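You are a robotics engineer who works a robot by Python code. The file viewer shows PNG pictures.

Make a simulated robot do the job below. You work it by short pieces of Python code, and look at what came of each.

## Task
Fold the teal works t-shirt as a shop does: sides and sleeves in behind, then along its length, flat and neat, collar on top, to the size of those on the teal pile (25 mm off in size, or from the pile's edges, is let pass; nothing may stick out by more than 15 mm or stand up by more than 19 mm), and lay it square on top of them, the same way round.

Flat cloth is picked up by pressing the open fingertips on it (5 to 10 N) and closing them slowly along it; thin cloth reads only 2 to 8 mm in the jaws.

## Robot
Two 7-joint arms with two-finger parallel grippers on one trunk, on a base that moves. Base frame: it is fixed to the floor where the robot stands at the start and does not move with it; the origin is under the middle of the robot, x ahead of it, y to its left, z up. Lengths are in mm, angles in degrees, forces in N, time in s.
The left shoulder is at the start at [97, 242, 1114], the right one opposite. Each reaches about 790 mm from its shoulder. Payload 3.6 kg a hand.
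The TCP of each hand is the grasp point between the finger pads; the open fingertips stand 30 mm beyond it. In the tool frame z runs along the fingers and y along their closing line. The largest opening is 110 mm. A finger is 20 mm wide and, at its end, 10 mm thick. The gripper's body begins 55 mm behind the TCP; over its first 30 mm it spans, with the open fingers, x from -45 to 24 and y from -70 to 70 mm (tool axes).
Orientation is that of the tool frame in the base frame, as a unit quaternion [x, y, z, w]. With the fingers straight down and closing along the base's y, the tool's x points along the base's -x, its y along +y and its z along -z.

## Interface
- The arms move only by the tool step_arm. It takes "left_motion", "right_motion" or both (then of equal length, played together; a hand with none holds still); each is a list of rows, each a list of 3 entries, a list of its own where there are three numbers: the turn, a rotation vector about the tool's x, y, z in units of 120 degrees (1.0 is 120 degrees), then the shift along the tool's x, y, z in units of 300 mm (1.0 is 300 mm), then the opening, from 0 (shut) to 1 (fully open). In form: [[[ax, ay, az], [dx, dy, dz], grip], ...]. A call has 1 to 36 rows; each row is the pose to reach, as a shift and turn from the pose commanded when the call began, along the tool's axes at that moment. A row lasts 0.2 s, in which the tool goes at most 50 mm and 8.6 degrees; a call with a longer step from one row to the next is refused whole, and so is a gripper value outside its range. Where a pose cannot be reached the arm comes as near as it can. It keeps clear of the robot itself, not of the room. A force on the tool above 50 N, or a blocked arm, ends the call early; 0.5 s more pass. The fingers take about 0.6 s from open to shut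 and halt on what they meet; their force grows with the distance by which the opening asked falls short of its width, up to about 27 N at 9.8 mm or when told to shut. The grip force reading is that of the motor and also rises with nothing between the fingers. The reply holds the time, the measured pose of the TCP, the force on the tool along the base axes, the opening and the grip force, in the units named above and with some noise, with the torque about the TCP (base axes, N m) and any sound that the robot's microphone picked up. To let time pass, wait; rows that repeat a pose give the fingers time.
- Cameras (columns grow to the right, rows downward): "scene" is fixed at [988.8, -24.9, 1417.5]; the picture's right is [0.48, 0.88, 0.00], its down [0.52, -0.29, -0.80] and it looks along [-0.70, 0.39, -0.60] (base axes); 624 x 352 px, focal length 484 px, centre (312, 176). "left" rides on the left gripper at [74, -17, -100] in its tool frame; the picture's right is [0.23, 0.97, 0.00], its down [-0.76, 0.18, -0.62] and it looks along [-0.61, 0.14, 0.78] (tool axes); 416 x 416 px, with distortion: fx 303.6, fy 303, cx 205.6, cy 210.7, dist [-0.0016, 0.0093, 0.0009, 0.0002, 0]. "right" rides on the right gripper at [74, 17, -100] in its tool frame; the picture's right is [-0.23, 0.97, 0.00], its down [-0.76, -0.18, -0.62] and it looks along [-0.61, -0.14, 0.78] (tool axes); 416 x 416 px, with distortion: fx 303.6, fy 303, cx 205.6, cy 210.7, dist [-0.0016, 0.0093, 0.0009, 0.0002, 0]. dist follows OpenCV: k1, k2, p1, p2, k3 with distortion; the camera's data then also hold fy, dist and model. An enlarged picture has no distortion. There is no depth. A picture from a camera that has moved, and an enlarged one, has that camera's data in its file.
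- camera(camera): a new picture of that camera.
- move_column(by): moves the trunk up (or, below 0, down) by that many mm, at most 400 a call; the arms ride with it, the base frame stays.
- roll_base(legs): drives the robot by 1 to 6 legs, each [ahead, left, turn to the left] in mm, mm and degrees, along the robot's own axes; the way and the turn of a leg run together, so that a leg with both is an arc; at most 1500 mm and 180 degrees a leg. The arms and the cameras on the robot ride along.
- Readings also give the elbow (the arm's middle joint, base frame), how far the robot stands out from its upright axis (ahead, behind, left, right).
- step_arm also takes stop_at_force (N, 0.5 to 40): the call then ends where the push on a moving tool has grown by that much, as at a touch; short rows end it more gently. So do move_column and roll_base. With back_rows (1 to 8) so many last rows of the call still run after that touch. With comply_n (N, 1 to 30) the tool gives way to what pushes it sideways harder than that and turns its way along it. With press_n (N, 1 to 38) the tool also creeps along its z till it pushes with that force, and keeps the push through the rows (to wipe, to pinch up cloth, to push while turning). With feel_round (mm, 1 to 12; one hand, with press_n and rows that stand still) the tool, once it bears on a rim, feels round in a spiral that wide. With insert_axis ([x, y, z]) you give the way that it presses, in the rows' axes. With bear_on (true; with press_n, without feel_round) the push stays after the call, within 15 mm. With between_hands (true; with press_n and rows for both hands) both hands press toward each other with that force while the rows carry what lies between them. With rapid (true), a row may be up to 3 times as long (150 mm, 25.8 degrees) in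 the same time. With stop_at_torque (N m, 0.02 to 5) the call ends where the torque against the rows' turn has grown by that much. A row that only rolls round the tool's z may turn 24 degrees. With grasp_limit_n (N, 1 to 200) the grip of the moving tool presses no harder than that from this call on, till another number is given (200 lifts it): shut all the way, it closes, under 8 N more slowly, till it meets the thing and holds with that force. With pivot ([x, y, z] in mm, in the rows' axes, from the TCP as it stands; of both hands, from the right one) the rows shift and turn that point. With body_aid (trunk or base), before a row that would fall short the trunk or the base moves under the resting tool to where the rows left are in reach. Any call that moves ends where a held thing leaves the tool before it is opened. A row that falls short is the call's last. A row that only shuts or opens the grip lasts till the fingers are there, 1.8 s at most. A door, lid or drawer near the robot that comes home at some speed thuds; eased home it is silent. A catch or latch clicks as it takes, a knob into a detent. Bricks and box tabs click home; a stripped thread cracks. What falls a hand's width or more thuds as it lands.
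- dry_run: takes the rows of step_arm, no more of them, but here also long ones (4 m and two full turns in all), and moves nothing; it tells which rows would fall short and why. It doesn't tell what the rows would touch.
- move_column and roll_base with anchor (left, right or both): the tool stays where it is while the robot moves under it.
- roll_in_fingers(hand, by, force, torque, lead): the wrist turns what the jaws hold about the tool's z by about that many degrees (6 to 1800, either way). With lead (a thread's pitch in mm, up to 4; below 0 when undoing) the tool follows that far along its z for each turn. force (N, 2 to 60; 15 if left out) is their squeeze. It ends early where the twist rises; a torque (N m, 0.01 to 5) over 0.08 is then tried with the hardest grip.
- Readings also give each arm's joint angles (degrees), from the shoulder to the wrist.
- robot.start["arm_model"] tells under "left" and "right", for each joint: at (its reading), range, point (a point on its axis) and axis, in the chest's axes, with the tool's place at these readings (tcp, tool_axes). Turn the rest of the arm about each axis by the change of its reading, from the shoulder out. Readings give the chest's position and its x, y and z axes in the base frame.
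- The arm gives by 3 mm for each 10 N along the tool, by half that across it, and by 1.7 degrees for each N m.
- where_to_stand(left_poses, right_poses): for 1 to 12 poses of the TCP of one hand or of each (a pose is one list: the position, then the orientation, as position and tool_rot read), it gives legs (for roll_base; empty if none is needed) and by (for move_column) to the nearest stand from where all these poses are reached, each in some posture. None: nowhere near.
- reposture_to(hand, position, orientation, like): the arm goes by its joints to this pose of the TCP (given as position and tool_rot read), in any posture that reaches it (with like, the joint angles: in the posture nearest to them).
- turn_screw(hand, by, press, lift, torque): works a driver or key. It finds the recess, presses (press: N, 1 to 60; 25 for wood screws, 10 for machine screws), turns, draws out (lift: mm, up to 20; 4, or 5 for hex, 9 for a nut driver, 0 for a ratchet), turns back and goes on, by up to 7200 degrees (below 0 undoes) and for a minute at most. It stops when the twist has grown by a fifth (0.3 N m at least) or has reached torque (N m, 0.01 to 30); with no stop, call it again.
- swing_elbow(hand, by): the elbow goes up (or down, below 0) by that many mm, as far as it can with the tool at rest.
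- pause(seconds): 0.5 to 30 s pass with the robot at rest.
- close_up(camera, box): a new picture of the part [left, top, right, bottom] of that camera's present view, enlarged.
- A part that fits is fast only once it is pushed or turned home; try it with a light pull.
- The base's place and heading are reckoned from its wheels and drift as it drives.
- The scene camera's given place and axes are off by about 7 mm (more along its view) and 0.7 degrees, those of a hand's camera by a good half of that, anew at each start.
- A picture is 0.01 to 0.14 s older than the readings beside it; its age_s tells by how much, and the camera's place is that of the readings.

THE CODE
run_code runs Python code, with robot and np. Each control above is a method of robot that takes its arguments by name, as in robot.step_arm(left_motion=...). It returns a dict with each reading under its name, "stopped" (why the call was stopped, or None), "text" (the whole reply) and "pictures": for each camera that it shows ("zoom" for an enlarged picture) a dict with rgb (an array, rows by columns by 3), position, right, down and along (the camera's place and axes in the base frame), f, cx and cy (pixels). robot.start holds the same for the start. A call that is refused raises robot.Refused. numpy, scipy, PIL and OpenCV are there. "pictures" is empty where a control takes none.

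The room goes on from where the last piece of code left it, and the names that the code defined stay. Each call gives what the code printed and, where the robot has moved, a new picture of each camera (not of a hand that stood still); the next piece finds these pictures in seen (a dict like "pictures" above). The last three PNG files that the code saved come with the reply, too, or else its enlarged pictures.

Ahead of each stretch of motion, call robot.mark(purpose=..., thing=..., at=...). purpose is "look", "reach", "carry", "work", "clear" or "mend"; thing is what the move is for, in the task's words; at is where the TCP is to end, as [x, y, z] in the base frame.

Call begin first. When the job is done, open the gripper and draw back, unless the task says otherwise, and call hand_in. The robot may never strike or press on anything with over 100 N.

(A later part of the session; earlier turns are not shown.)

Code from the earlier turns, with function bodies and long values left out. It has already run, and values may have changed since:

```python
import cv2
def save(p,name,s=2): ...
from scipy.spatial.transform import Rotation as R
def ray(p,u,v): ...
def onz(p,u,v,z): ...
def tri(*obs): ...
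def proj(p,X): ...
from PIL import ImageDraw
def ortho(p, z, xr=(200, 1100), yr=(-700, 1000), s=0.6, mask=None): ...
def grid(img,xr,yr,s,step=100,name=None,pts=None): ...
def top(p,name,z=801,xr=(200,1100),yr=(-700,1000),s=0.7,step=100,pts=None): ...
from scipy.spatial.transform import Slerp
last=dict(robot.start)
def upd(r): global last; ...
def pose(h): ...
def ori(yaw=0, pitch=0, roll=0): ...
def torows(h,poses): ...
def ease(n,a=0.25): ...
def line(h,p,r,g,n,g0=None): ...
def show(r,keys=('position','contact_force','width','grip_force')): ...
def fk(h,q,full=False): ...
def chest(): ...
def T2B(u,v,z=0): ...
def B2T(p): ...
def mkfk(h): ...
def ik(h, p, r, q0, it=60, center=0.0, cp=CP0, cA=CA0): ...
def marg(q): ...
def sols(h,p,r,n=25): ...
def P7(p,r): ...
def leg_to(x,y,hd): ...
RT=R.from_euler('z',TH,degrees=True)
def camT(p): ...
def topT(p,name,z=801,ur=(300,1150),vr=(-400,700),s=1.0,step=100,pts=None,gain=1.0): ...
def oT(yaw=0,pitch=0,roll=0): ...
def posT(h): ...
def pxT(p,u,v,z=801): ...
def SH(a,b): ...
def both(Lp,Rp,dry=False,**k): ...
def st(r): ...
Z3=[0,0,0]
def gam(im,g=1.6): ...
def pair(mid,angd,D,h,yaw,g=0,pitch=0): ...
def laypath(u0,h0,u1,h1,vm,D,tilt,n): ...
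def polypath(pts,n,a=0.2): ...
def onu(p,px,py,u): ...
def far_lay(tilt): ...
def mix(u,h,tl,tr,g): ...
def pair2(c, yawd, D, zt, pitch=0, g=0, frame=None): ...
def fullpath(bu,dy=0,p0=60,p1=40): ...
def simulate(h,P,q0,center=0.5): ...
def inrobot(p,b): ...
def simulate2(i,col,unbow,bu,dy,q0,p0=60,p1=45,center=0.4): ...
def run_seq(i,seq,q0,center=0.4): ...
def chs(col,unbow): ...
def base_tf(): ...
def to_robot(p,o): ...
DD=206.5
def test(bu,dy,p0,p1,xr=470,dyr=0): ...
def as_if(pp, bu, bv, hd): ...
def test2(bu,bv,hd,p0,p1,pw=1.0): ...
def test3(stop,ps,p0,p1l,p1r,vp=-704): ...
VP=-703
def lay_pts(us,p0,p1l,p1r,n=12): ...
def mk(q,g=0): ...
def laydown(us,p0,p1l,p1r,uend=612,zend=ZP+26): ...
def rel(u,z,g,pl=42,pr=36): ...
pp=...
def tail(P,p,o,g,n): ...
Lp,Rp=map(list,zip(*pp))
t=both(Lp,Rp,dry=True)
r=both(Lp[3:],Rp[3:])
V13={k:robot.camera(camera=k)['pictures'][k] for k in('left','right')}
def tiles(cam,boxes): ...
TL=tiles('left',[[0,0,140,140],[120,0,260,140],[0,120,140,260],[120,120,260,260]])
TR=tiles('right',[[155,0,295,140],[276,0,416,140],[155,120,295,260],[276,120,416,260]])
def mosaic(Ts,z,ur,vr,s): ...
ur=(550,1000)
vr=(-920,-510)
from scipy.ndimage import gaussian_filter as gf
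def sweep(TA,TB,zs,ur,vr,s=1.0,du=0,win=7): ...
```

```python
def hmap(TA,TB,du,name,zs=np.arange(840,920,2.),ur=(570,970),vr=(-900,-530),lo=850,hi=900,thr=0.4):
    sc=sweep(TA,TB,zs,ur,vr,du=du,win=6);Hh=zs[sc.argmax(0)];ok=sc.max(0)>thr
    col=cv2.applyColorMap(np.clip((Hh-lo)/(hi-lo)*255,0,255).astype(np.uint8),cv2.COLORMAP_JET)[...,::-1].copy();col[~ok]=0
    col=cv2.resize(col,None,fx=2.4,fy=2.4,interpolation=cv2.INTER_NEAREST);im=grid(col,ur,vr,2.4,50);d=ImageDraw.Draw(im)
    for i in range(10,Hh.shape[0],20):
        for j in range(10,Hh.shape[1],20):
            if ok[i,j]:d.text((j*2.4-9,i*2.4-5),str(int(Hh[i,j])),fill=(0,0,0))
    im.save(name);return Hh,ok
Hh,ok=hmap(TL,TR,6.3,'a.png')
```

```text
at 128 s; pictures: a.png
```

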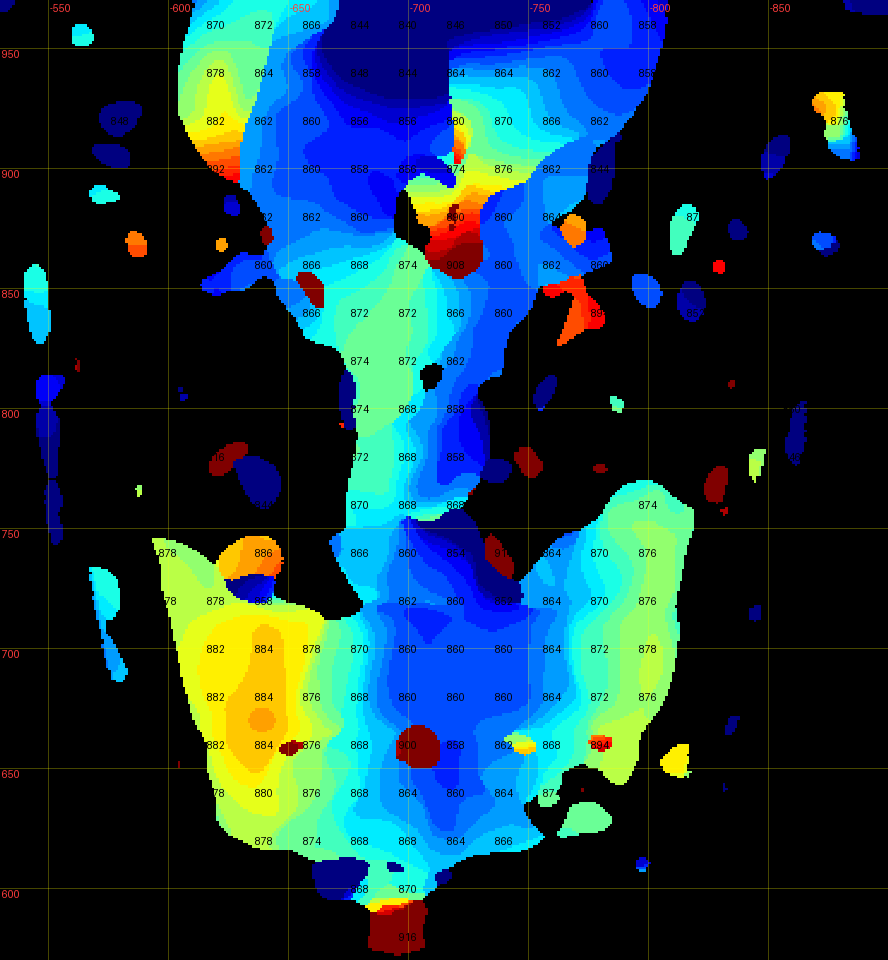

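```python
def arc(h,p,r,g,n,lift=0,g0=None):
    P=line(h,p,r,g,n,g0);return [(a+np.array([0,0,lift*4*s*(1-s)]),b,c) for (a,b,c),s in zip(P,ease(n))]
for yl,yr,pt,uu in((-60,60,45,680),(-55,45,45,660),(-50,35,45,630)):
    Lp=arc('left',T2B(uu,-410,945),oT(yl,pt),1,14,20);Rp=arc('right',T2B(uu,-1000,945),oT(yr,pt),1,14,20)
    print(yl,yr,both(Lp,Rp,dry=True))
```

```text
-60 60 right hand would fall short: row 7, 8, 9, 10, 11, 12, 13, 14 (row 7: joint 7 at its end (1 is at the shoulder); short by 17.0 mm and 4.0 degrees; another posture of the arm reaches the last pose; with body_aid the robot looks for a place from which the rows are in reach)
-55 45 right hand would fall short: row 9, 10, 11, 12, 13, 14 (row 9: joint 3, 7 at its end (1 is at the shoulder); short by 21.0 mm and 4.0 degrees; another posture of the arm reaches the last pose; with body_aid the robot looks for a place from which the rows are in reach)
-50 35 right hand would fall short: row 11, 12, 13, 14 (row 11: joint 3, 7 at its end (1 is at the shoulder); short by 28.0 mm and 5.0 degrees; another posture of the arm reaches the last pose; with body_aid the robot looks for a place from which the rows are in reach)
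at 128 s; pictures: scene
```

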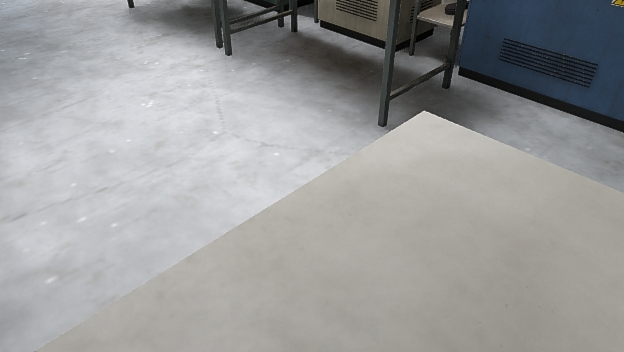

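```python
def camof(h,p,o):
    sg=-1 if h=='left' else 1
    c0=robot.start['pictures'][h];o0=R.from_quat(robot.start[h+'_tool_rot']);p0=np.array(robot.start[h+'_position'])
    q=dict(c0);q['position']=p+o.apply(o0.inv().apply(c0['position']-p0))
    for k in('right','down','along'):q[k]=o.apply(o0.inv().apply(c0[k]))
    return q
for h,p,o,vv in(('left',T2B(670,-400,945),oT(-62,42),-560),('right',T2B(665,-1015,935),oT(-8,0,58),-850)):
    c=camof(h,p,o);print(h,B2T(c['position']).round(0),proj(c,[T2B(u,vv,z) for u in(600,750,850,930) for z in(810,880)])[0].round(0).tolist())
Lp=arc('left',T2B(670,-400,945),oT(-62,42),1,14,20);Rp=arc('right',T2B(665,-1015,935),oT(-8,0,58),1,14,20)
print(both(Lp,Rp,dry=True))
```

```text
left [ 596. -301.  969.] [[38.0, 29.0], [15.0, 111.0], [194.0, 110.0], [183.0, 172.0], [258.0, 144.0], [251.0, 197.0], [296.0, 164.0], [291.0, 212.0]]
right [  582. -1080.  1003.] [[149.0, -38.0], [229.0, -68.0], [207.0, 130.0], [267.0, 132.0], [229.0, 194.0], [280.0, 203.0], [242.0, 231.0], [288.0, 243.0]]
right hand would fall short: row 10, 11, 12, 13, 14 (row 10: joint 7 at its end (1 is at the shoulder); short by 18.0 mm and 3.0 degrees; another posture of the arm reaches the last pose; with body_aid the robot looks for a place from which the rows are in reach)
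at 128 s; pictures: scene
```

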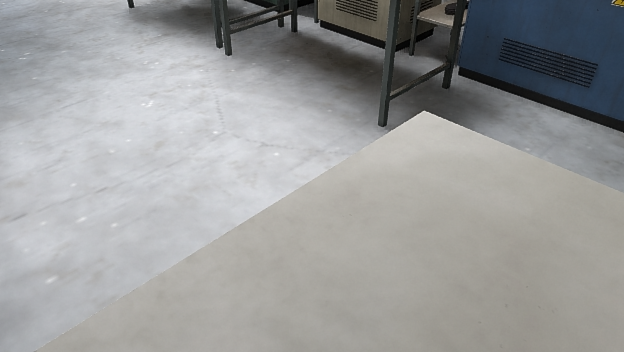

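```python
def sideways(head,roll,sg=1):
    # fingers toward +v (sg=1) leaning by roll from straight down, camera on top; then turned by head about z
    return RT*R.from_euler('z',head,degrees=True)*R.from_euler('x',sg*roll,degrees=True)*ori(-90*sg)
for p,o in((T2B(690,-1010,895),sideways(-22,88)),(T2B(690,-1020,905),sideways(-22,80))):
    c=camof('right',p,o);print(B2T(c['position']).round(0),proj(c,[T2B(u,-850,z) for u in(600,750,850,930) for z in(810,880)])[0].round(0).tolist())
    Lp=arc('left',T2B(670,-400,945),oT(-62,42),1,18,20);Rp=arc('right',p,o,1,18,40)
    print(both(Lp,Rp,dry=True))
    print([B2T(a+b.apply([0,0,30])).round(0).tolist() for a,b,_ in Rp[::3]])
```

```text
[  669. -1107.   972.] [[78.0, 221.0], [35.0, 159.0], [220.0, 161.0], [204.0, 93.0], [303.0, 125.0], [301.0, 56.0], [365.0, 99.0], [372.0, 28.0]]
every row is in reach
[[586.0, -811.0, 1096.0], [598.0, -833.0, 1083.0], [618.0, -865.0, 1055.0], [642.0, -899.0, 1016.0], [669.0, -936.0, 966.0], [694.0, -972.0, 911.0]]
[  674. -1106.   995.] [[77.0, 201.0], [31.0, 144.0], [212.0, 138.0], [195.0, 73.0], [294.0, 100.0], [294.0, 30.0], [356.0, 71.0], [367.0, -3.0]]
every row is in reach
[[586.0, -811.0, 1096.0], [598.0, -835.0, 1084.0], [618.0, -870.0, 1058.0], [642.0, -906.0, 1020.0], [669.0, -945.0, 970.0], [694.0, -982.0, 916.0]]
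at 128 s; pictures: scene
```

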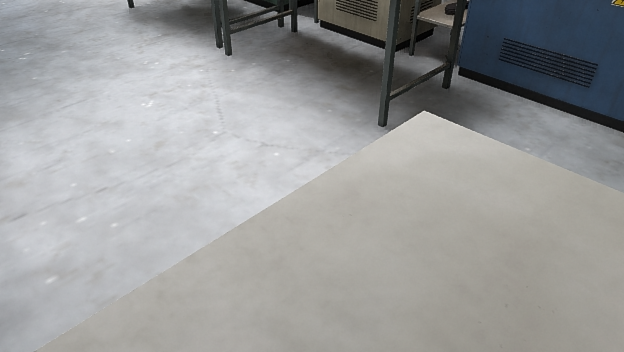

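```python
Lp=arc('left',T2B(670,-400,945),oT(-62,42),1,17,20);Rp=arc('right',T2B(690,-1010,895),sideways(-22,88),1,17,40)
robot.mark(purpose='look',thing='teal t-shirt on the pile',at=Lp[-1][0].round().tolist())
r=both(Lp,Rp);st(r)
V14={k:robot.camera(camera=k)['pictures'][k] for k in('left','right')}
ZL14=tiles('left',[[0,0,200,200],[150,70,350,270]]);ZR14=tiles('right',[[20,50,220,250],[196,0,416,220]])
save(np.hstack([gam(z['rgb'],2.1) for z in ZL14]),'a.png',1.8);save(np.hstack([gam(z['rgb'],1.9) for z in ZR14]),'b.png',1.8)
```

```text
Traceback (most recent call last):
  File "code55", line 4, in <module>
    r=both(Lp,Rp);st(r)
  File "code12", line 8, in both
    return upd(robot.step_arm(**a,**k))
               ~~~~~~~~~~~~~~^^^^^^^^^
Refused: row 4 steps farther than a row can; nothing moved
at 128 s; pictures: scene
```

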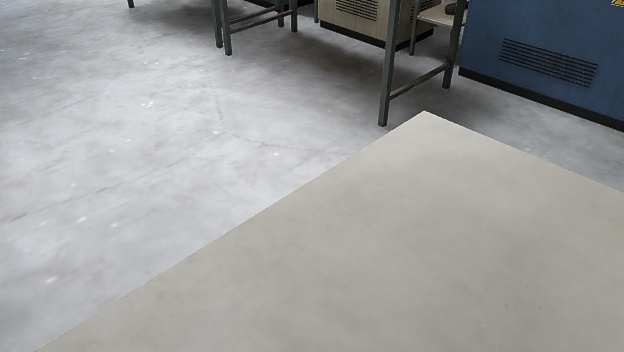

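```python
def nrows(h,p,o,vmax=42,wmax=8.2):
    p0,r0=pose(h);return int(np.ceil(max(np.linalg.norm(p-p0)/vmax,np.degrees((r0.inv()*o).magnitude())/wmax)*1.26))+1
tl=(T2B(670,-400,945),oT(-62,42));tr=(T2B(690,-1010,895),sideways(-22,88));n=max(nrows('left',*tl),nrows('right',*tr));print(n)
Lp=arc('left',*tl,1,n,20);Rp=arc('right',*tr,1,n,40)
r=both(Lp,Rp);st(r)
V14={k:robot.camera(camera=k)['pictures'][k] for k in('left','right')}
ZL14=tiles('left',[[0,0,200,200],[150,70,350,270]]);ZR14=tiles('right',[[20,50,220,250],[196,0,416,220]])
save(np.hstack([gam(z['rgb'],2.1) for z in ZL14]),'a.png',1.8);save(np.hstack([gam(z['rgb'],1.9) for z in ZR14]),'b.png',1.8)
```

```text
22
t 132.3 stopped None
  left [ 670.4 -399.4  944.8] F [-0.3 -0.6  0.2] w 110.2 g 0.0 [ 86.  71. -76. 112. 119. -61. -11.]
  right [  688.2 -1010.6   895. ] F [ 0.5 -0.2  0.5] w 110.2 g 0.1 [  87.   68. -110.   72.   -4.   81. -150.]
at 132 s; pictures: scene, right, left, a.png, b.png
```

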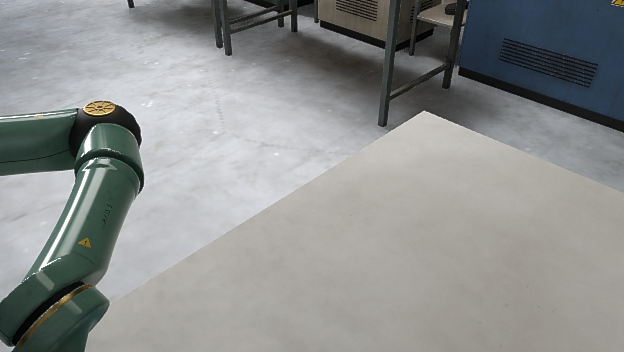

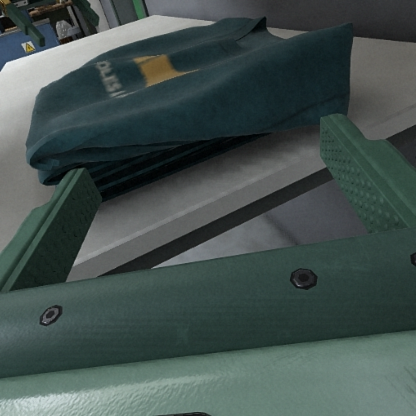

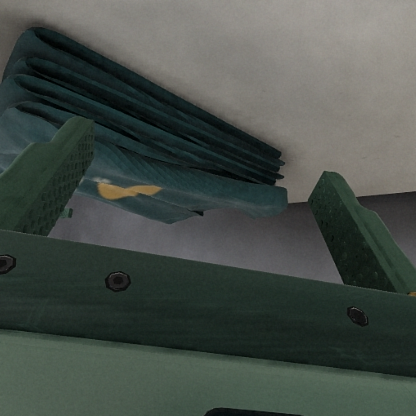

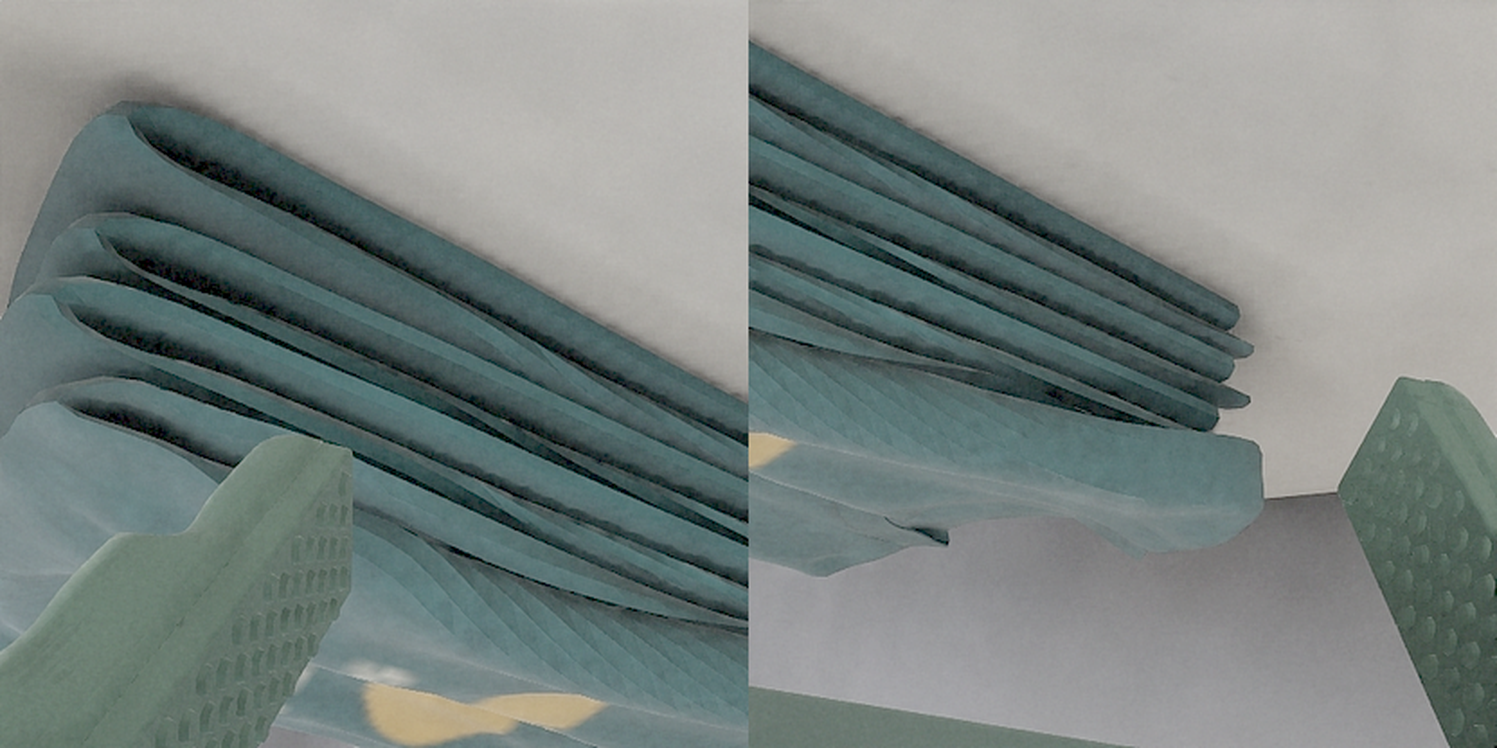

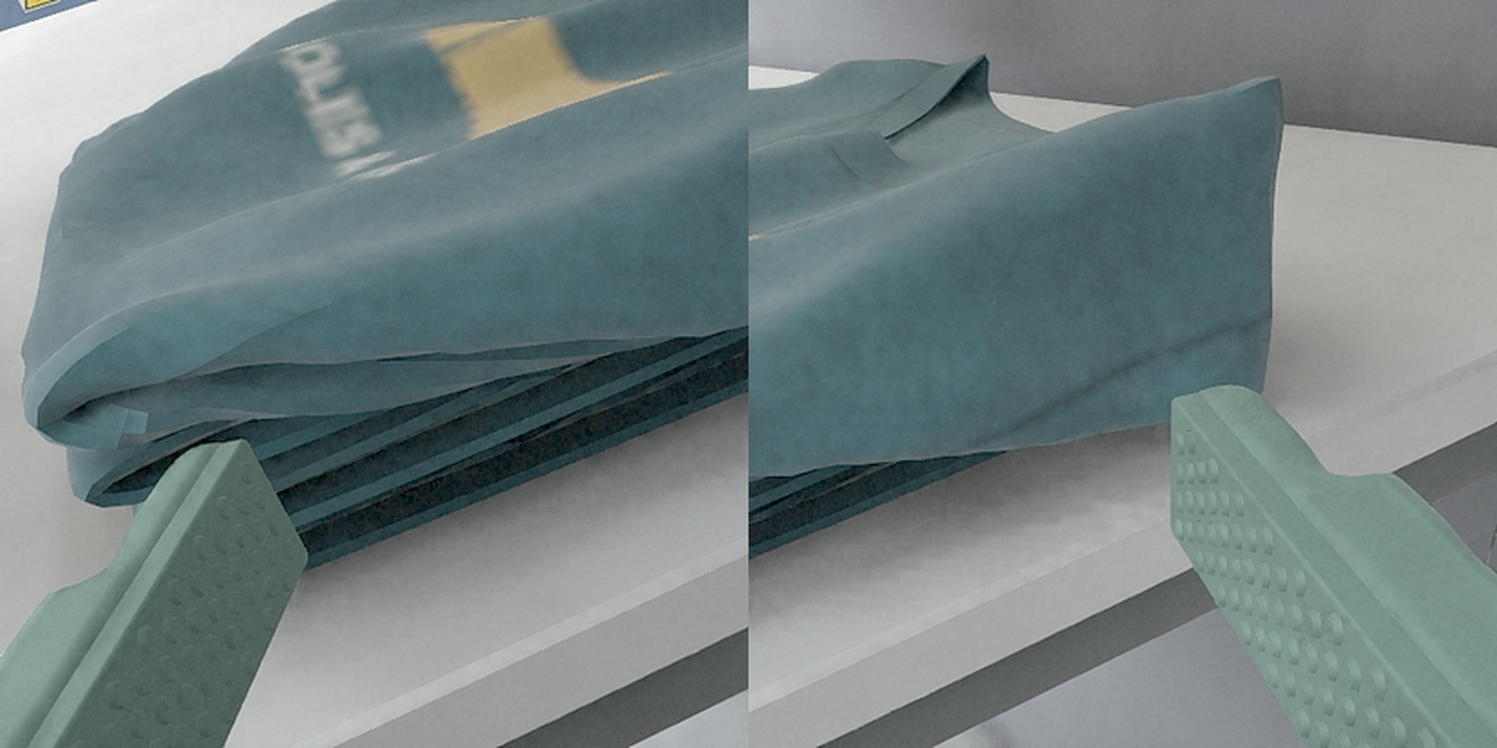

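```python
def triT(*obs):
    X,e=tri(*obs);return B2T(X).round(1),e
def zpx(p,x,y,k): return (p,x/k,y/k)
print('right peak',triT(zpx(ZR14[1],1279-749,79,1.8),(V13['right'],217,246)))
print('left collar pt',triT(zpx(ZR14[1],984-749,56,1.8),(V13['right'],336,234),(V13['left'],142,241)))
print('seam end right',[onu(ZR14[1],(1268-749)/1.8,313/1.8,u) for u in(905,915,925)])
print('wall bottom',[onu(ZR14[1],(1262-749)/1.8,395/1.8,u) for u in(895,905,915)])
def onv(p,px,py,v):
    o,d=ray(camT(p),px,py);return (o+d*(v-o[1])/d[1]).round(1)
for n,(x,y) in dict(endlo=(1258,442),endhi=(1262,510),top=(1150,553),lowedge=(1100,420),hemend=(1160,425)).items(): print(n,[onv(ZL14[1],(x-749)/1.8,y/1.8,v) for v in(-548,-565,-590)])
print('left shoulder top seen from right',[onv(ZR14[1],(860-749)/1.8,61/1.8,v) for v in(-565,-590,-610)])
```

```text
right peak (array([ 906.1, -856.3,  894.3]), [3.3, 3.3])
left collar pt (array([ 940.1, -649.2,  882. ]), [4.0, 5.9, 2.6])
seam end right [array([ 905. , -856.5,  827.4]), array([ 915. , -845.9,  821.3]), array([ 925. , -835.4,  815.2])]
wall bottom [array([ 895. , -866.9,  807.4]), array([ 905. , -856.3,  800.1]), array([ 915. , -845.8,  792.9])]
endlo [array([ 898.6, -548. ,  858.7]), array([ 919.3, -565. ,  851.1]), array([ 949.8, -590. ,  839.9])]
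endhi [array([ 904.6, -548. ,  881.4]), array([ 925.7, -565. ,  875.4]), array([ 956.7, -590. ,  866.5])]
top [array([ 852.8, -548. ,  907.5]), array([ 870.4, -565. ,  903.3]), array([ 896.2, -590. ,  897.1])]
lowedge [array([ 824.4, -548. ,  872.1]), array([ 840. , -565. ,  865.5]), array([ 863. , -590. ,  855.7])]
hemend [array([ 850.3, -548. ,  866.3]), array([ 867.7, -565. ,  859.3]), array([ 893.2, -590. ,  848.9])]
left shoulder top seen from right [array([ 917.1, -565. ,  879.7]), array([ 905.6, -590. ,  883.9]), array([ 896.3, -610. ,  887.4])]
at 132 s; pictures: none, as the robot has not moved
```

```python
def tipT(u,v,z,o): return T2B(u,v,z)-o.apply([0,0,30])
def tipof(h):
    p,o=pose(h);return B2T(p+o.apply([0,0,30])).round(1)
oG=oT(0,30)
tl=(tipT(878,-576,940,oG),oG);tr=(tipT(878,-852,940,oG),oG);n=max(nrows('left',*tl),nrows('right',*tr));print(n)
Lp=arc('left',*tl,0.68,n,35,1);Rp=arc('right',*tr,0.52,n,70,1)
print([B2T(a+b.apply([0,0,30])).round(0).tolist() for a,b,_ in Rp[::2]])
t=both(Lp,Rp,dry=True);print(t);assert 'every row' in t
robot.mark(purpose='mend',thing='teal t-shirt, take it by the shoulders',at=tipT(886,-576,877,oG).round().tolist())
r=both(Lp,Rp);st(r);print(tipof('left'),tipof('right'))
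V15={k:robot.camera(camera=k)['pictures'][k] for k in('left','right')}
ZL15=tiles('left',[[60,0,330,270]]);ZR15=tiles('right',[[60,0,330,270]])
save(np.hstack([gam(ZL15[0]['rgb'],2.1),gam(ZR15[0]['rgb'],1.9)]),'a.png',1.8)
```

```text
24
[[701.0, -981.0, 897.0], [708.0, -973.0, 911.0], [720.0, -960.0, 931.0], [736.0, -945.0, 952.0], [753.0, -931.0, 967.0], [770.0, -918.0, 976.0], [789.0, -905.0, 980.0], [808.0, -893.0, 979.0], [829.0, -881.0, 973.0], [849.0, -869.0, 962.0], [866.0, -859.0, 950.0], [876.0, -853.0, 942.0]]
every row is in reach
t 137.7 stopped None
  left [ 863.6 -576.1  965.6] F [-0.5  0.1  0.4] w 74.9 g 0.1 [105.  11. -92.  60.  94. -85.  78.]
  right [ 862.4 -850.8  967.1] F [-0.1 -0.2  0.2] w 59.0 g 0.1 [ 125.   22. -129.   70.  -96.   56. -148.]
[ 878.6 -576.1  939.6] [ 877.5 -850.9  941.2]
at 138 s; pictures: scene, right, left, a.png
```

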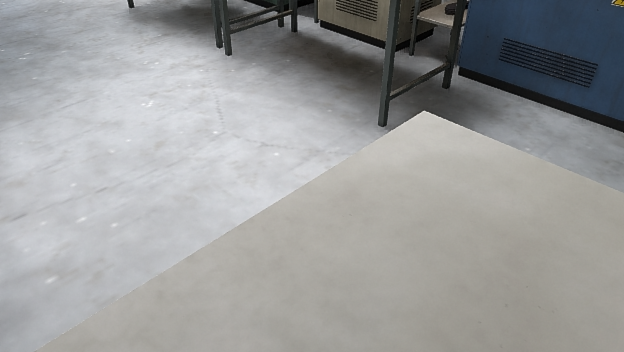

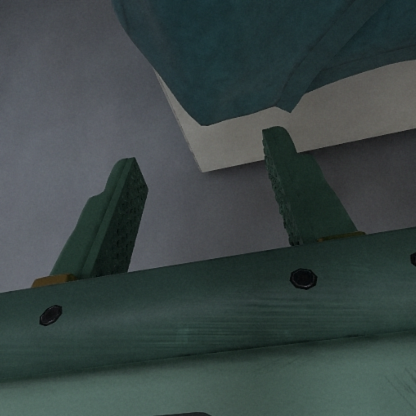

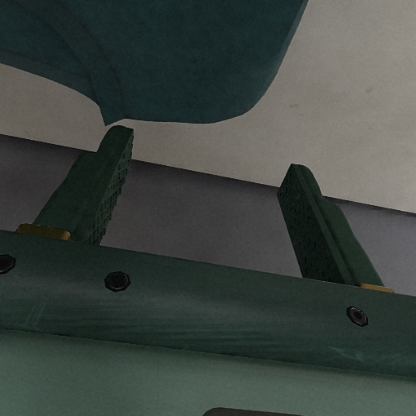

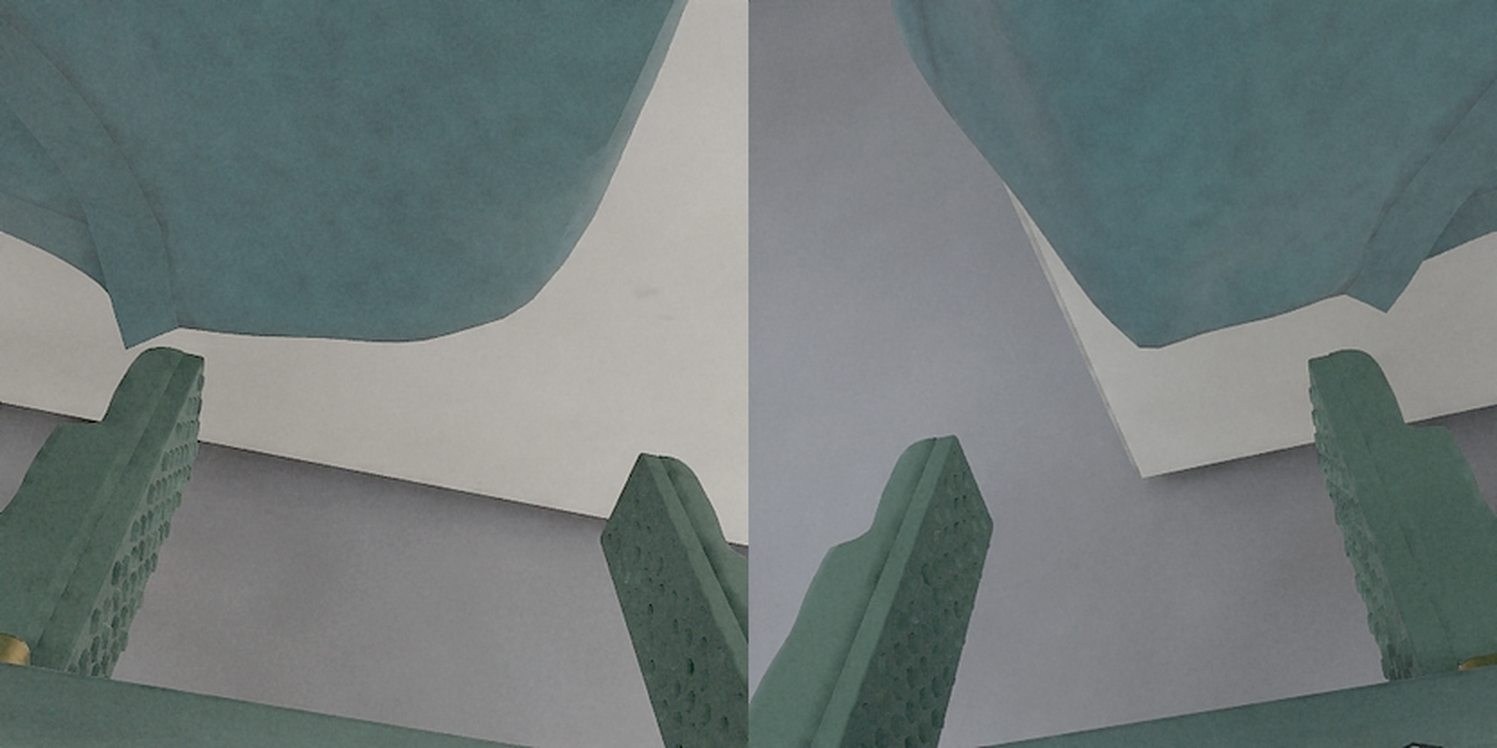

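```python
zl,zr=ZL15[0],ZR15[0]
print('right peak',triT(zpx(zr,1150-749,347,1.8),zpx(ZR14[1],1279-749,79,1.8)),triT(zpx(zr,1150-749,347,1.8),(V13['right'],217,246)))
print('right collar',triT(zpx(zr,1389-749,312,1.8),(V13['right'],252,243)))
print('left collar',triT(zpx(zl,127,347,1.8),(V13['left'],142,241)),triT(zpx(zl,127,347,1.8),zpx(ZR14[1],984-749,56,1.8)))
for n,(x,y) in dict(neck=(180,327),mid=(300,337),m2=(420,340),c1=(520,310),c2=(570,255)).items(): print(n,[pxT(zl,x/1.8,y/1.8,z) for z in(870,880,890)])
def sweep2(TA,TB,zs,ur,vr,name,du=0,dv=0):
    sc=[]
    for z in zs:
        a,ma=mosaic(TA,z,ur,vr,1.5);b,mb=mosaic(TB,z,(ur[0]+du,ur[1]+du),(vr[0]+dv,vr[1]+dv),1.5)
        f=lambda x:(lambda g:gf(g,1.5)-gf(g,6))(np.log(x.sum(2)+10))
        a=f(a);b=f(b);sc.append(gf(a*b,8)/np.sqrt(gf(a*a,8)*gf(b*b,8)+1e-12)*(ma&mb))
    return np.array(sc)
zs=np.arange(850,915,2.)
for TA,TB,vr_ in((ZL15,TL,(-660,-540)),(ZR15,TR,(-890,-770))):
    best=max((sweep2(TA,TB,zs[::2],(820,920),vr_,'',0,dv).max(0).mean(),dv) for dv in(-4,-2,0,2,4));print(best)
    sc=sweep2(TA,TB,zs,(820,920),vr_,'',0,best[1]);Hh=zs[sc.argmax(0)];Hh[sc.max(0)<0.45]=0
    print('v',[int(vr_[1]-j/1.5) for j in range(7,180,15)])
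    for i in range(7,150,15):print(int(920-i/1.5),Hh[i,7::15].astype(int))
```

```text
right peak (array([ 908.5, -852.1,  891.7]), [1.5, 1.5]) (array([ 804.7, -840.6,  975.2]), [1.5, 1.5])
right collar (array([ 914.8, -797.5,  895.3]), [1.5, 1.5])
left collar (array([ 945.3, -646.3,  879.8]), [2.2, 2.2]) (array([ 941.1, -644.3,  881.4]), [3.0, 3.0])
neck [array([ 948.6, -634.2,  870. ]), array([ 934.9, -631.4,  880. ]), array([ 921.1, -628.7,  890. ])]
mid [array([ 941.4, -601.3,  870. ]), array([ 928.1, -600.9,  880. ]), array([ 914.9, -600.4,  890. ])]
m2 [array([ 931.4, -569.7,  870. ]), array([ 918.8, -571.4,  880. ]), array([ 906.3, -573.1,  890. ])]
c1 [array([ 911.5, -548.3,  870. ]), array([ 900.3, -551.5,  880. ]), array([ 889.1, -554.7,  890. ])]
c2 [array([ 890.5, -543.5,  870. ]), array([ 880.7, -547. ,  880. ]), array([ 871. , -550.5,  890. ])]
(np.float32(0.4022474), 0)
v [-544, -554, -564, -574, -584, -594, -604, -614, -624, -634, -644, -654]
915 [852   0   0 850 852   0   0   0   0 874 874 882]
905 [854   0   0 854 856 856   0   0   0 874 876 874]
895 [856 862   0 860 854 858 858   0   0 876   0 876]
885 [854 878 882 862 860 860 860   0   0   0   0 880]
875 [890 886 890 868 864 864   0   0   0   0   0   0]
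865 [870 896 898 874   0   0   0   0   0   0   0   0]
855 [872 874 908 912   0   0   0   0   0   0   0   0]
845 [878 882   0   0   0   0   0   0   0   0   0   0]
835 [0 0 0 0 0 0 0 0 0 0 0 0]
825 [  0   0 902   0   0   0   0   0   0   0   0   0]
(np.float32(0.29990825), -4)
v [-774, -784, -794, -804, -814, -824, -834, -844, -854, -864, -874, -884]
915 [866 870 870 896   0   0   0   0   0   0   0   0]
905 [858   0 870   0   0   0   0   0   0   0   0   0]
895 [  0   0 870   0   0   0   0   0   0   0   0   0]
885 [860   0   0   0   0   0   0   0   0 852   0   0]
875 [  0   0   0   0   0   0   0   0   0 860   0   0]
865 [  0   0   0   0   0   0 912 910   0 870   0   0]
855 [  0   0   0   0   0 902 908 910   0 882   0 886]
845 [  0   0 902   0   0   0 910 914   0 896 898 896]
835 [  0   0   0   0   0   0   0   0 908 906 908 902]
825 [  0   0   0   0   0 912   0   0 914 914 914   0]
at 138 s; pictures: none, as the robot has not moved
```

```python
Lp=line('left',tipT(894,-577,876,oG),oG,0.68,5);Rp=line('right',tipT(891,-850,874,oG),oG,0.52,5)
r=both(Lp,Rp);st(r);print(tipof('left'),tipof('right'))
a=robot.close_up(camera='left',box=[60,0,330,270])['pictures']['zoom'];b=robot.close_up(camera='right',box=[60,0,330,270])['pictures']['zoom']
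save(np.hstack([gam(a['rgb'],2.1),gam(b['rgb'],1.9)]),'a.png',1.5)
if max(abs(last['left_contact_force'][2]),abs(last['right_contact_force'][2]))<6:
    r=upd(robot.step_arm(left_motion=[[Z3,Z3,g] for g in(0.45,0.22,0,0)],right_motion=[[Z3,Z3,g] for g in(0.35,0.18,0,0)]));st(r)
    a=robot.close_up(camera='left',box=[60,0,330,270])['pictures']['zoom'];b=robot.close_up(camera='right',box=[60,0,330,270])['pictures']['zoom']
    save(np.hstack([gam(a['rgb'],2.1),gam(b['rgb'],1.9)]),'b.png',1.5)
```

```text
t 139.4 stopped None
  left [ 878.8 -576.3  901.5] F [-0.3 -0.   0.6] w 74.9 g 0.1 [ 98.   8. -92.  52.  87. -77.  73.]
  right [ 876.  -850.   899.8] F [ 0.1 -0.5  1.6] w 59.0 g 0.0 [ 116.   20. -129.   63.  -98.   50. -147.]
[ 893.7 -576.3  875.5] [ 891.  -849.7  873.8]
t 151.0 stopped None
  left [ 878.6 -577.   902. ] F [-0.7 -0.7  1.4] w 7.6 g 4.0 [ 98.   8. -92.  52.  87. -77.  73.]
  right [ 875.8 -850.3  899.3] F [0.2 0.9 0.5] w 3.2 g 7.8 [ 116.   20. -129.   64.  -98.   50. -147.]
at 151 s; pictures: scene, right, left, a.png, b.png
```

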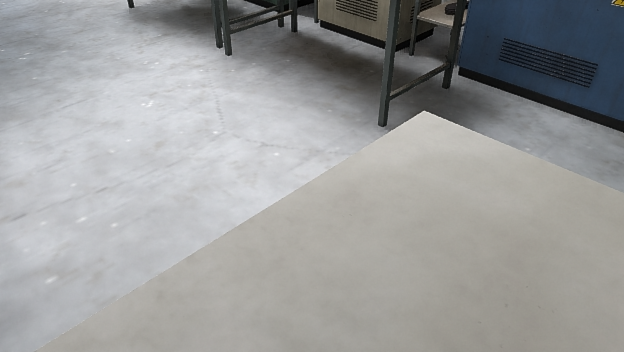

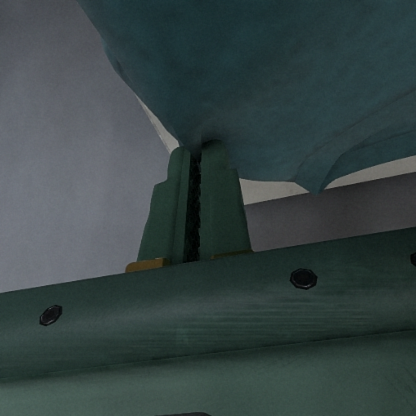

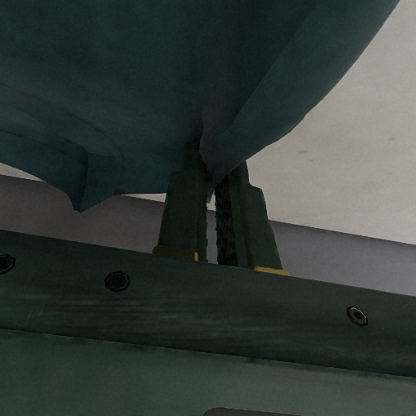

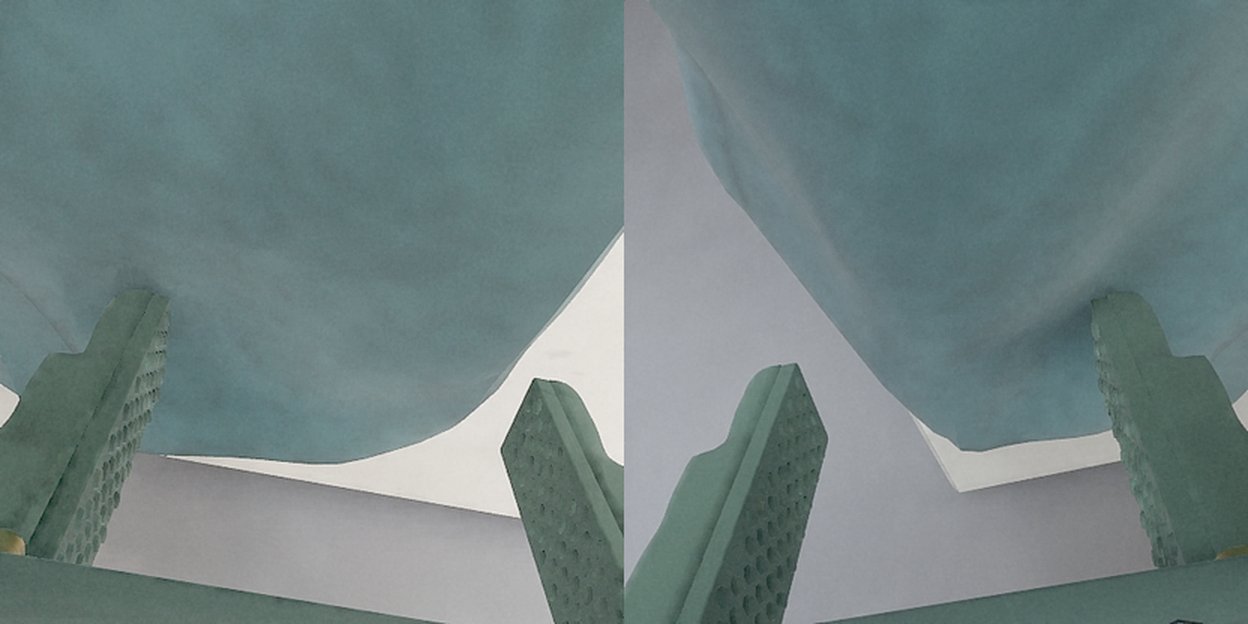

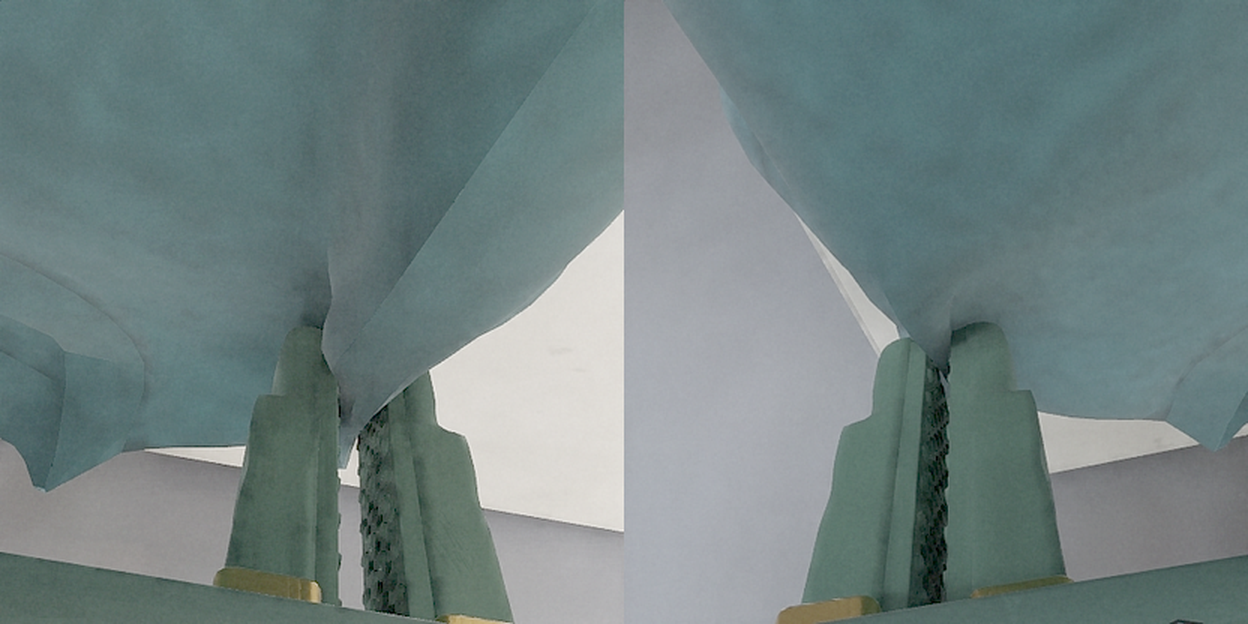

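```python
Rp=[(tipT(891,-851,874,oG),oG,0.3),(tipT(890,-855,872,oG),oG,0.5),(tipT(889,-857,868,oG),oG,0.5),(tipT(889,-857,865,oG),oG,0.5),(tipT(889,-857,865,oG),oG,0.3),(tipT(889,-857,865,oG),oG,0),(tipT(889,-857,865,oG),oG,0)]
r=both(None,Rp[:4]);st(r)
r=both(None,Rp[4:]);st(r)
b=robot.close_up(camera='right',box=[60,0,330,270])['pictures']['zoom'];save(gam(b['rgb'],1.9),'b.png',1.8)
```

```text
t 152.1 stopped None
  left [ 878.2 -576.4  902.4] F [-0.4 -0.5  0.9] w 7.6 g 4.1 [ 98.   8. -92.  52.  87. -77.  73.]
  right [ 874.3 -855.7  894.7] F [0.6 0.7 8.5] w 55.4 g 0.5 [ 115.   20. -129.   64.  -98.   49. -146.]
t 153.4 stopped None
  left [ 878.7 -576.8  901.8] F [-0.7 -0.4  1. ] w 7.6 g 4.2 [ 98.   8. -92.  52.  87. -77.  73.]
  right [ 873.7 -858.   887.6] F [ 0.1 -0.   0.3] w 0.0 g 21.4 [ 115.   20. -130.   64.  -99.   49. -146.]
at 154 s; pictures: scene, right, b.png
```

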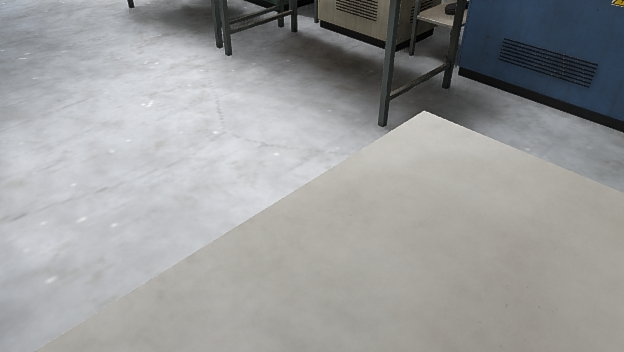

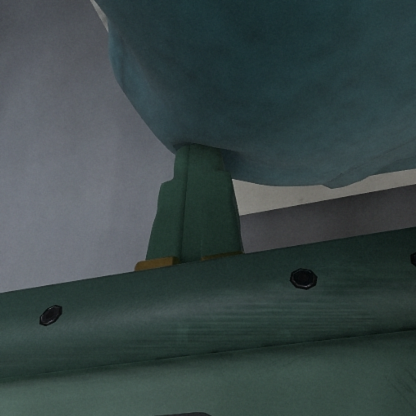

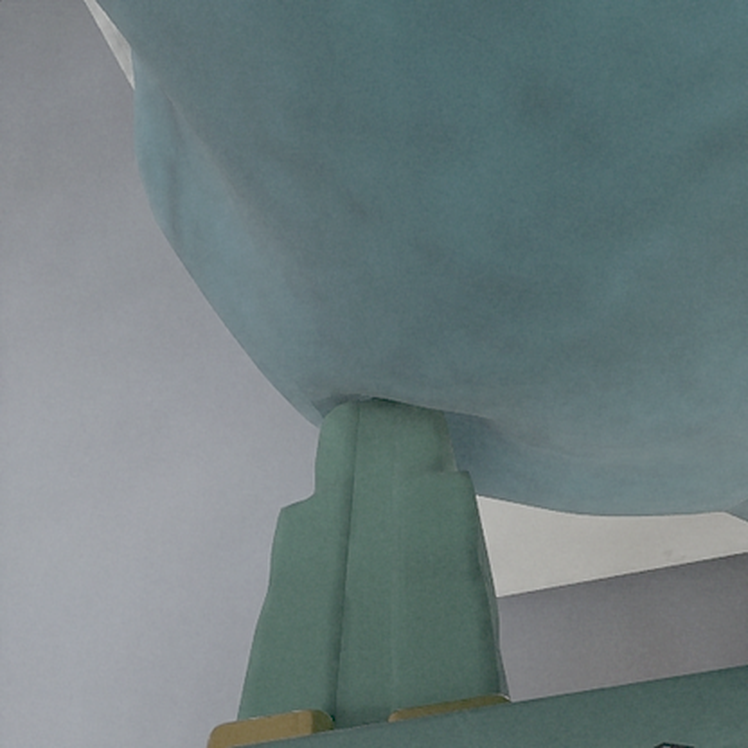

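```python
Rp=[(tipT(888,-858,875,oG),oG,0),(tipT(886,-857,895,oG),oG,0.2),(tipT(884,-855,912,oG),oG,0.5),(tipT(884,-853,916,oG),oG,0.68)]
r=both(None,Rp);st(r)
zr=robot.close_up(camera='right',box=[30,0,330,300])['pictures']['zoom'];save(gam(zr['rgb'],1.9),'b.png',1.8)
topT(zr,'a.png',z=880,ur=(800,980),vr=(-930,-750),s=4,step=20,gain=1.8)
```

```text
t 155.4 stopped None
  left [ 878.7 -576.7  901.7] F [-0.6 -0.6  1.4] w 7.6 g 3.7 [ 98.   8. -92.  52.  87. -77.  73.]
  right [ 869.2 -853.5  941.6] F [ 0.3 -0.3  0.2] w 74.5 g 0.1 [ 121.   22. -128.   67.  -97.   54. -148.]
at 156 s; pictures: scene, right, b.png, a.png
```

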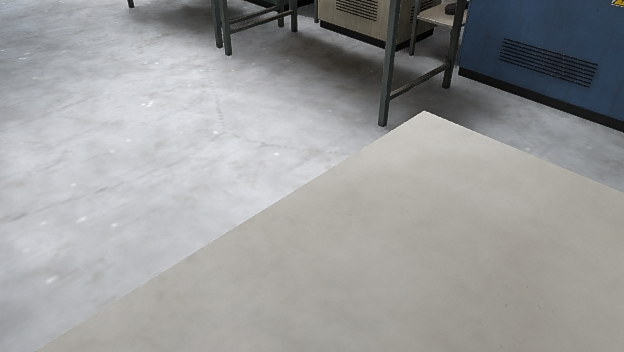

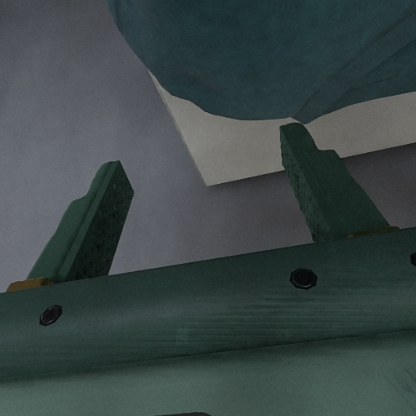

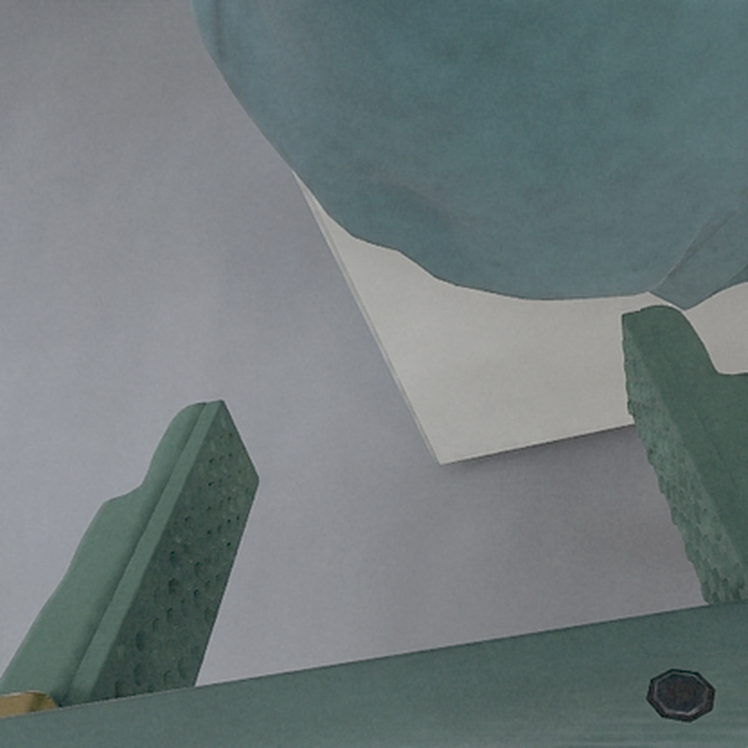

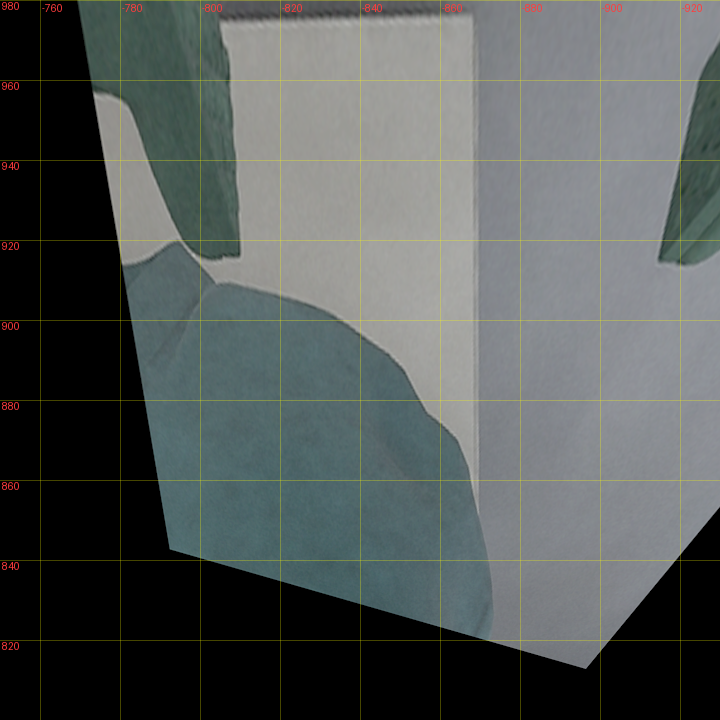

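```python
def sideo(roll,pitch,flip=False):
    o=RT*R.from_euler('x',roll,degrees=True)*ori(0,pitch)
    return o*R.from_euler('z',180,degrees=True) if flip else o
def via(h,keys,g):
    P=[];p0,r0=pose(h)
    for p,o in keys:
        n=int(np.ceil(max(np.linalg.norm(p-p0)/40,np.degrees((r0.inv()*o).magnitude())/8)));sl=Slerp([0,1],R.concatenate([r0,o]))
        P+=[(p0+(p-p0)*s,sl(s),g) for s in np.linspace(0,1,n+1)[1:]];p0,r0=p,o
    return P
for roll,pitch in((50,35),(60,35),(70,35),(60,45),(70,45),(70,55)):
    o=sideo(roll,pitch);d=RT.inv().apply(o.apply([0,0,1]))
    t1=np.array([885,-850,850.]);t0=t1-60*d
    P=via('right',[(tipT(*t0,o),o),(tipT(*t1,o),o)],0.7)
    q,e,el=ik('right',*to_robot(*P[-1][:2]),last['right_joint angles'],it=80,center=0.3)
    print(roll,pitch,d.round(2),q.round(0),round(e),both(None,P,dry=True)[:130])
```

```text
50 35 [ 0.57  0.63 -0.53] [  77.   40.  -72.   62.  -80.   39. -172.] 24 right hand would fall short: row 8, 9 (row 8: joint 7 at its end (1 is at the shoulder); short by 9.0 mm and 0.0 degrees; another 
60 35 [ 0.57  0.71 -0.41] [  50.   31.  -20.   62. -116.   59. -172.] 125 right hand would fall short: row 7, 8, 9, 10 (row 7: joint 7 at its end (1 is at the shoulder); short by 4.0 mm and 3.0 degrees; a
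70 35 [ 0.57  0.77 -0.28] [  44.   33.  -20.   62. -101.   55. -172.] 149 right hand would fall short: row 7, 8, 9, 10, 11 (row 7: joint 7 at its end (1 is at the shoulder); short by 9.0 mm and 6.0 degree
60 45 [ 0.71  0.61 -0.35] [  62.   37.  -52.   68.  -85.   31. -170.] 0 every row is in reach
70 45 [ 0.71  0.66 -0.24] [  45.   25.  -14.   66. -111.   49. -172.] 79 right hand would fall short: row 9, 10, 11 (row 9: joint 7 at its end (1 is at the shoulder); short by 6.0 mm and 4.0 degrees; ano
70 55 [ 0.82  0.54 -0.2 ] [  78.   43.  -92.   72. -105.  -13.  -97.] 0 every row is in reach
at 156 s; pictures: scene
```

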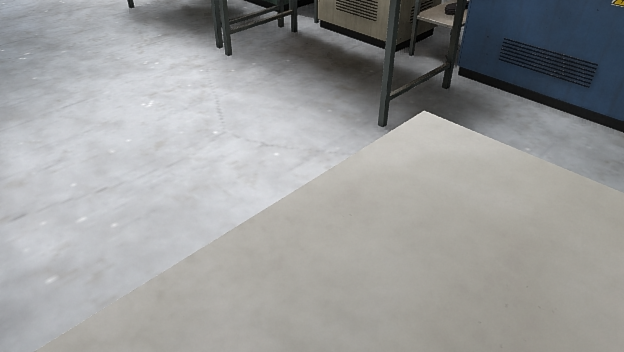

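```python
oS=sideo(58,46);dS=RT.inv().apply(oS.apply([0,0,1]));t1=np.array([888,-852,853.]);t0=t1-dS*45+np.array([15,-22,8]);print(t0)
n=nrows('right',tipT(*t0,oS),oS);P=arc('right',tipT(*t0,oS),oS,0.66,n,22)
print([B2T(camof('right',a,b)['position']).round(0).tolist() for a,b,_ in P[::2]])
t=both(None,P,dry=True);print(t);assert 'every row' in t
r=both(None,P);st(r)
zr=robot.camera(camera='right')['pictures']['right'];ZR16=tiles('right',[[100,0,416,280]]);save(gam(ZR16[0]['rgb'],2.1),'b.png',2.2)
```

```text
[ 870.62970898 -900.50966688  877.56507837]
[[754.0, -839.0, 993.0], [749.0, -857.0, 992.0], [742.0, -878.0, 982.0], [735.0, -898.0, 961.0], [729.0, -916.0, 930.0], [726.0, -924.0, 912.0]]
every row is in reach
t 158.9 stopped None
  left [ 878.7 -576.8  901.8] F [-0.4 -0.1  1.3] w 7.6 g 4.6 [ 98.   8. -92.  52.  87. -77.  73.]
  right [ 849.1 -917.4  889.1] F [ 0.3 -0.3  0.4] w 71.6 g 0.1 [  69.   48.  -64.   74.  -71.   28. -172.]
at 159 s; pictures: scene, right, b.png
```

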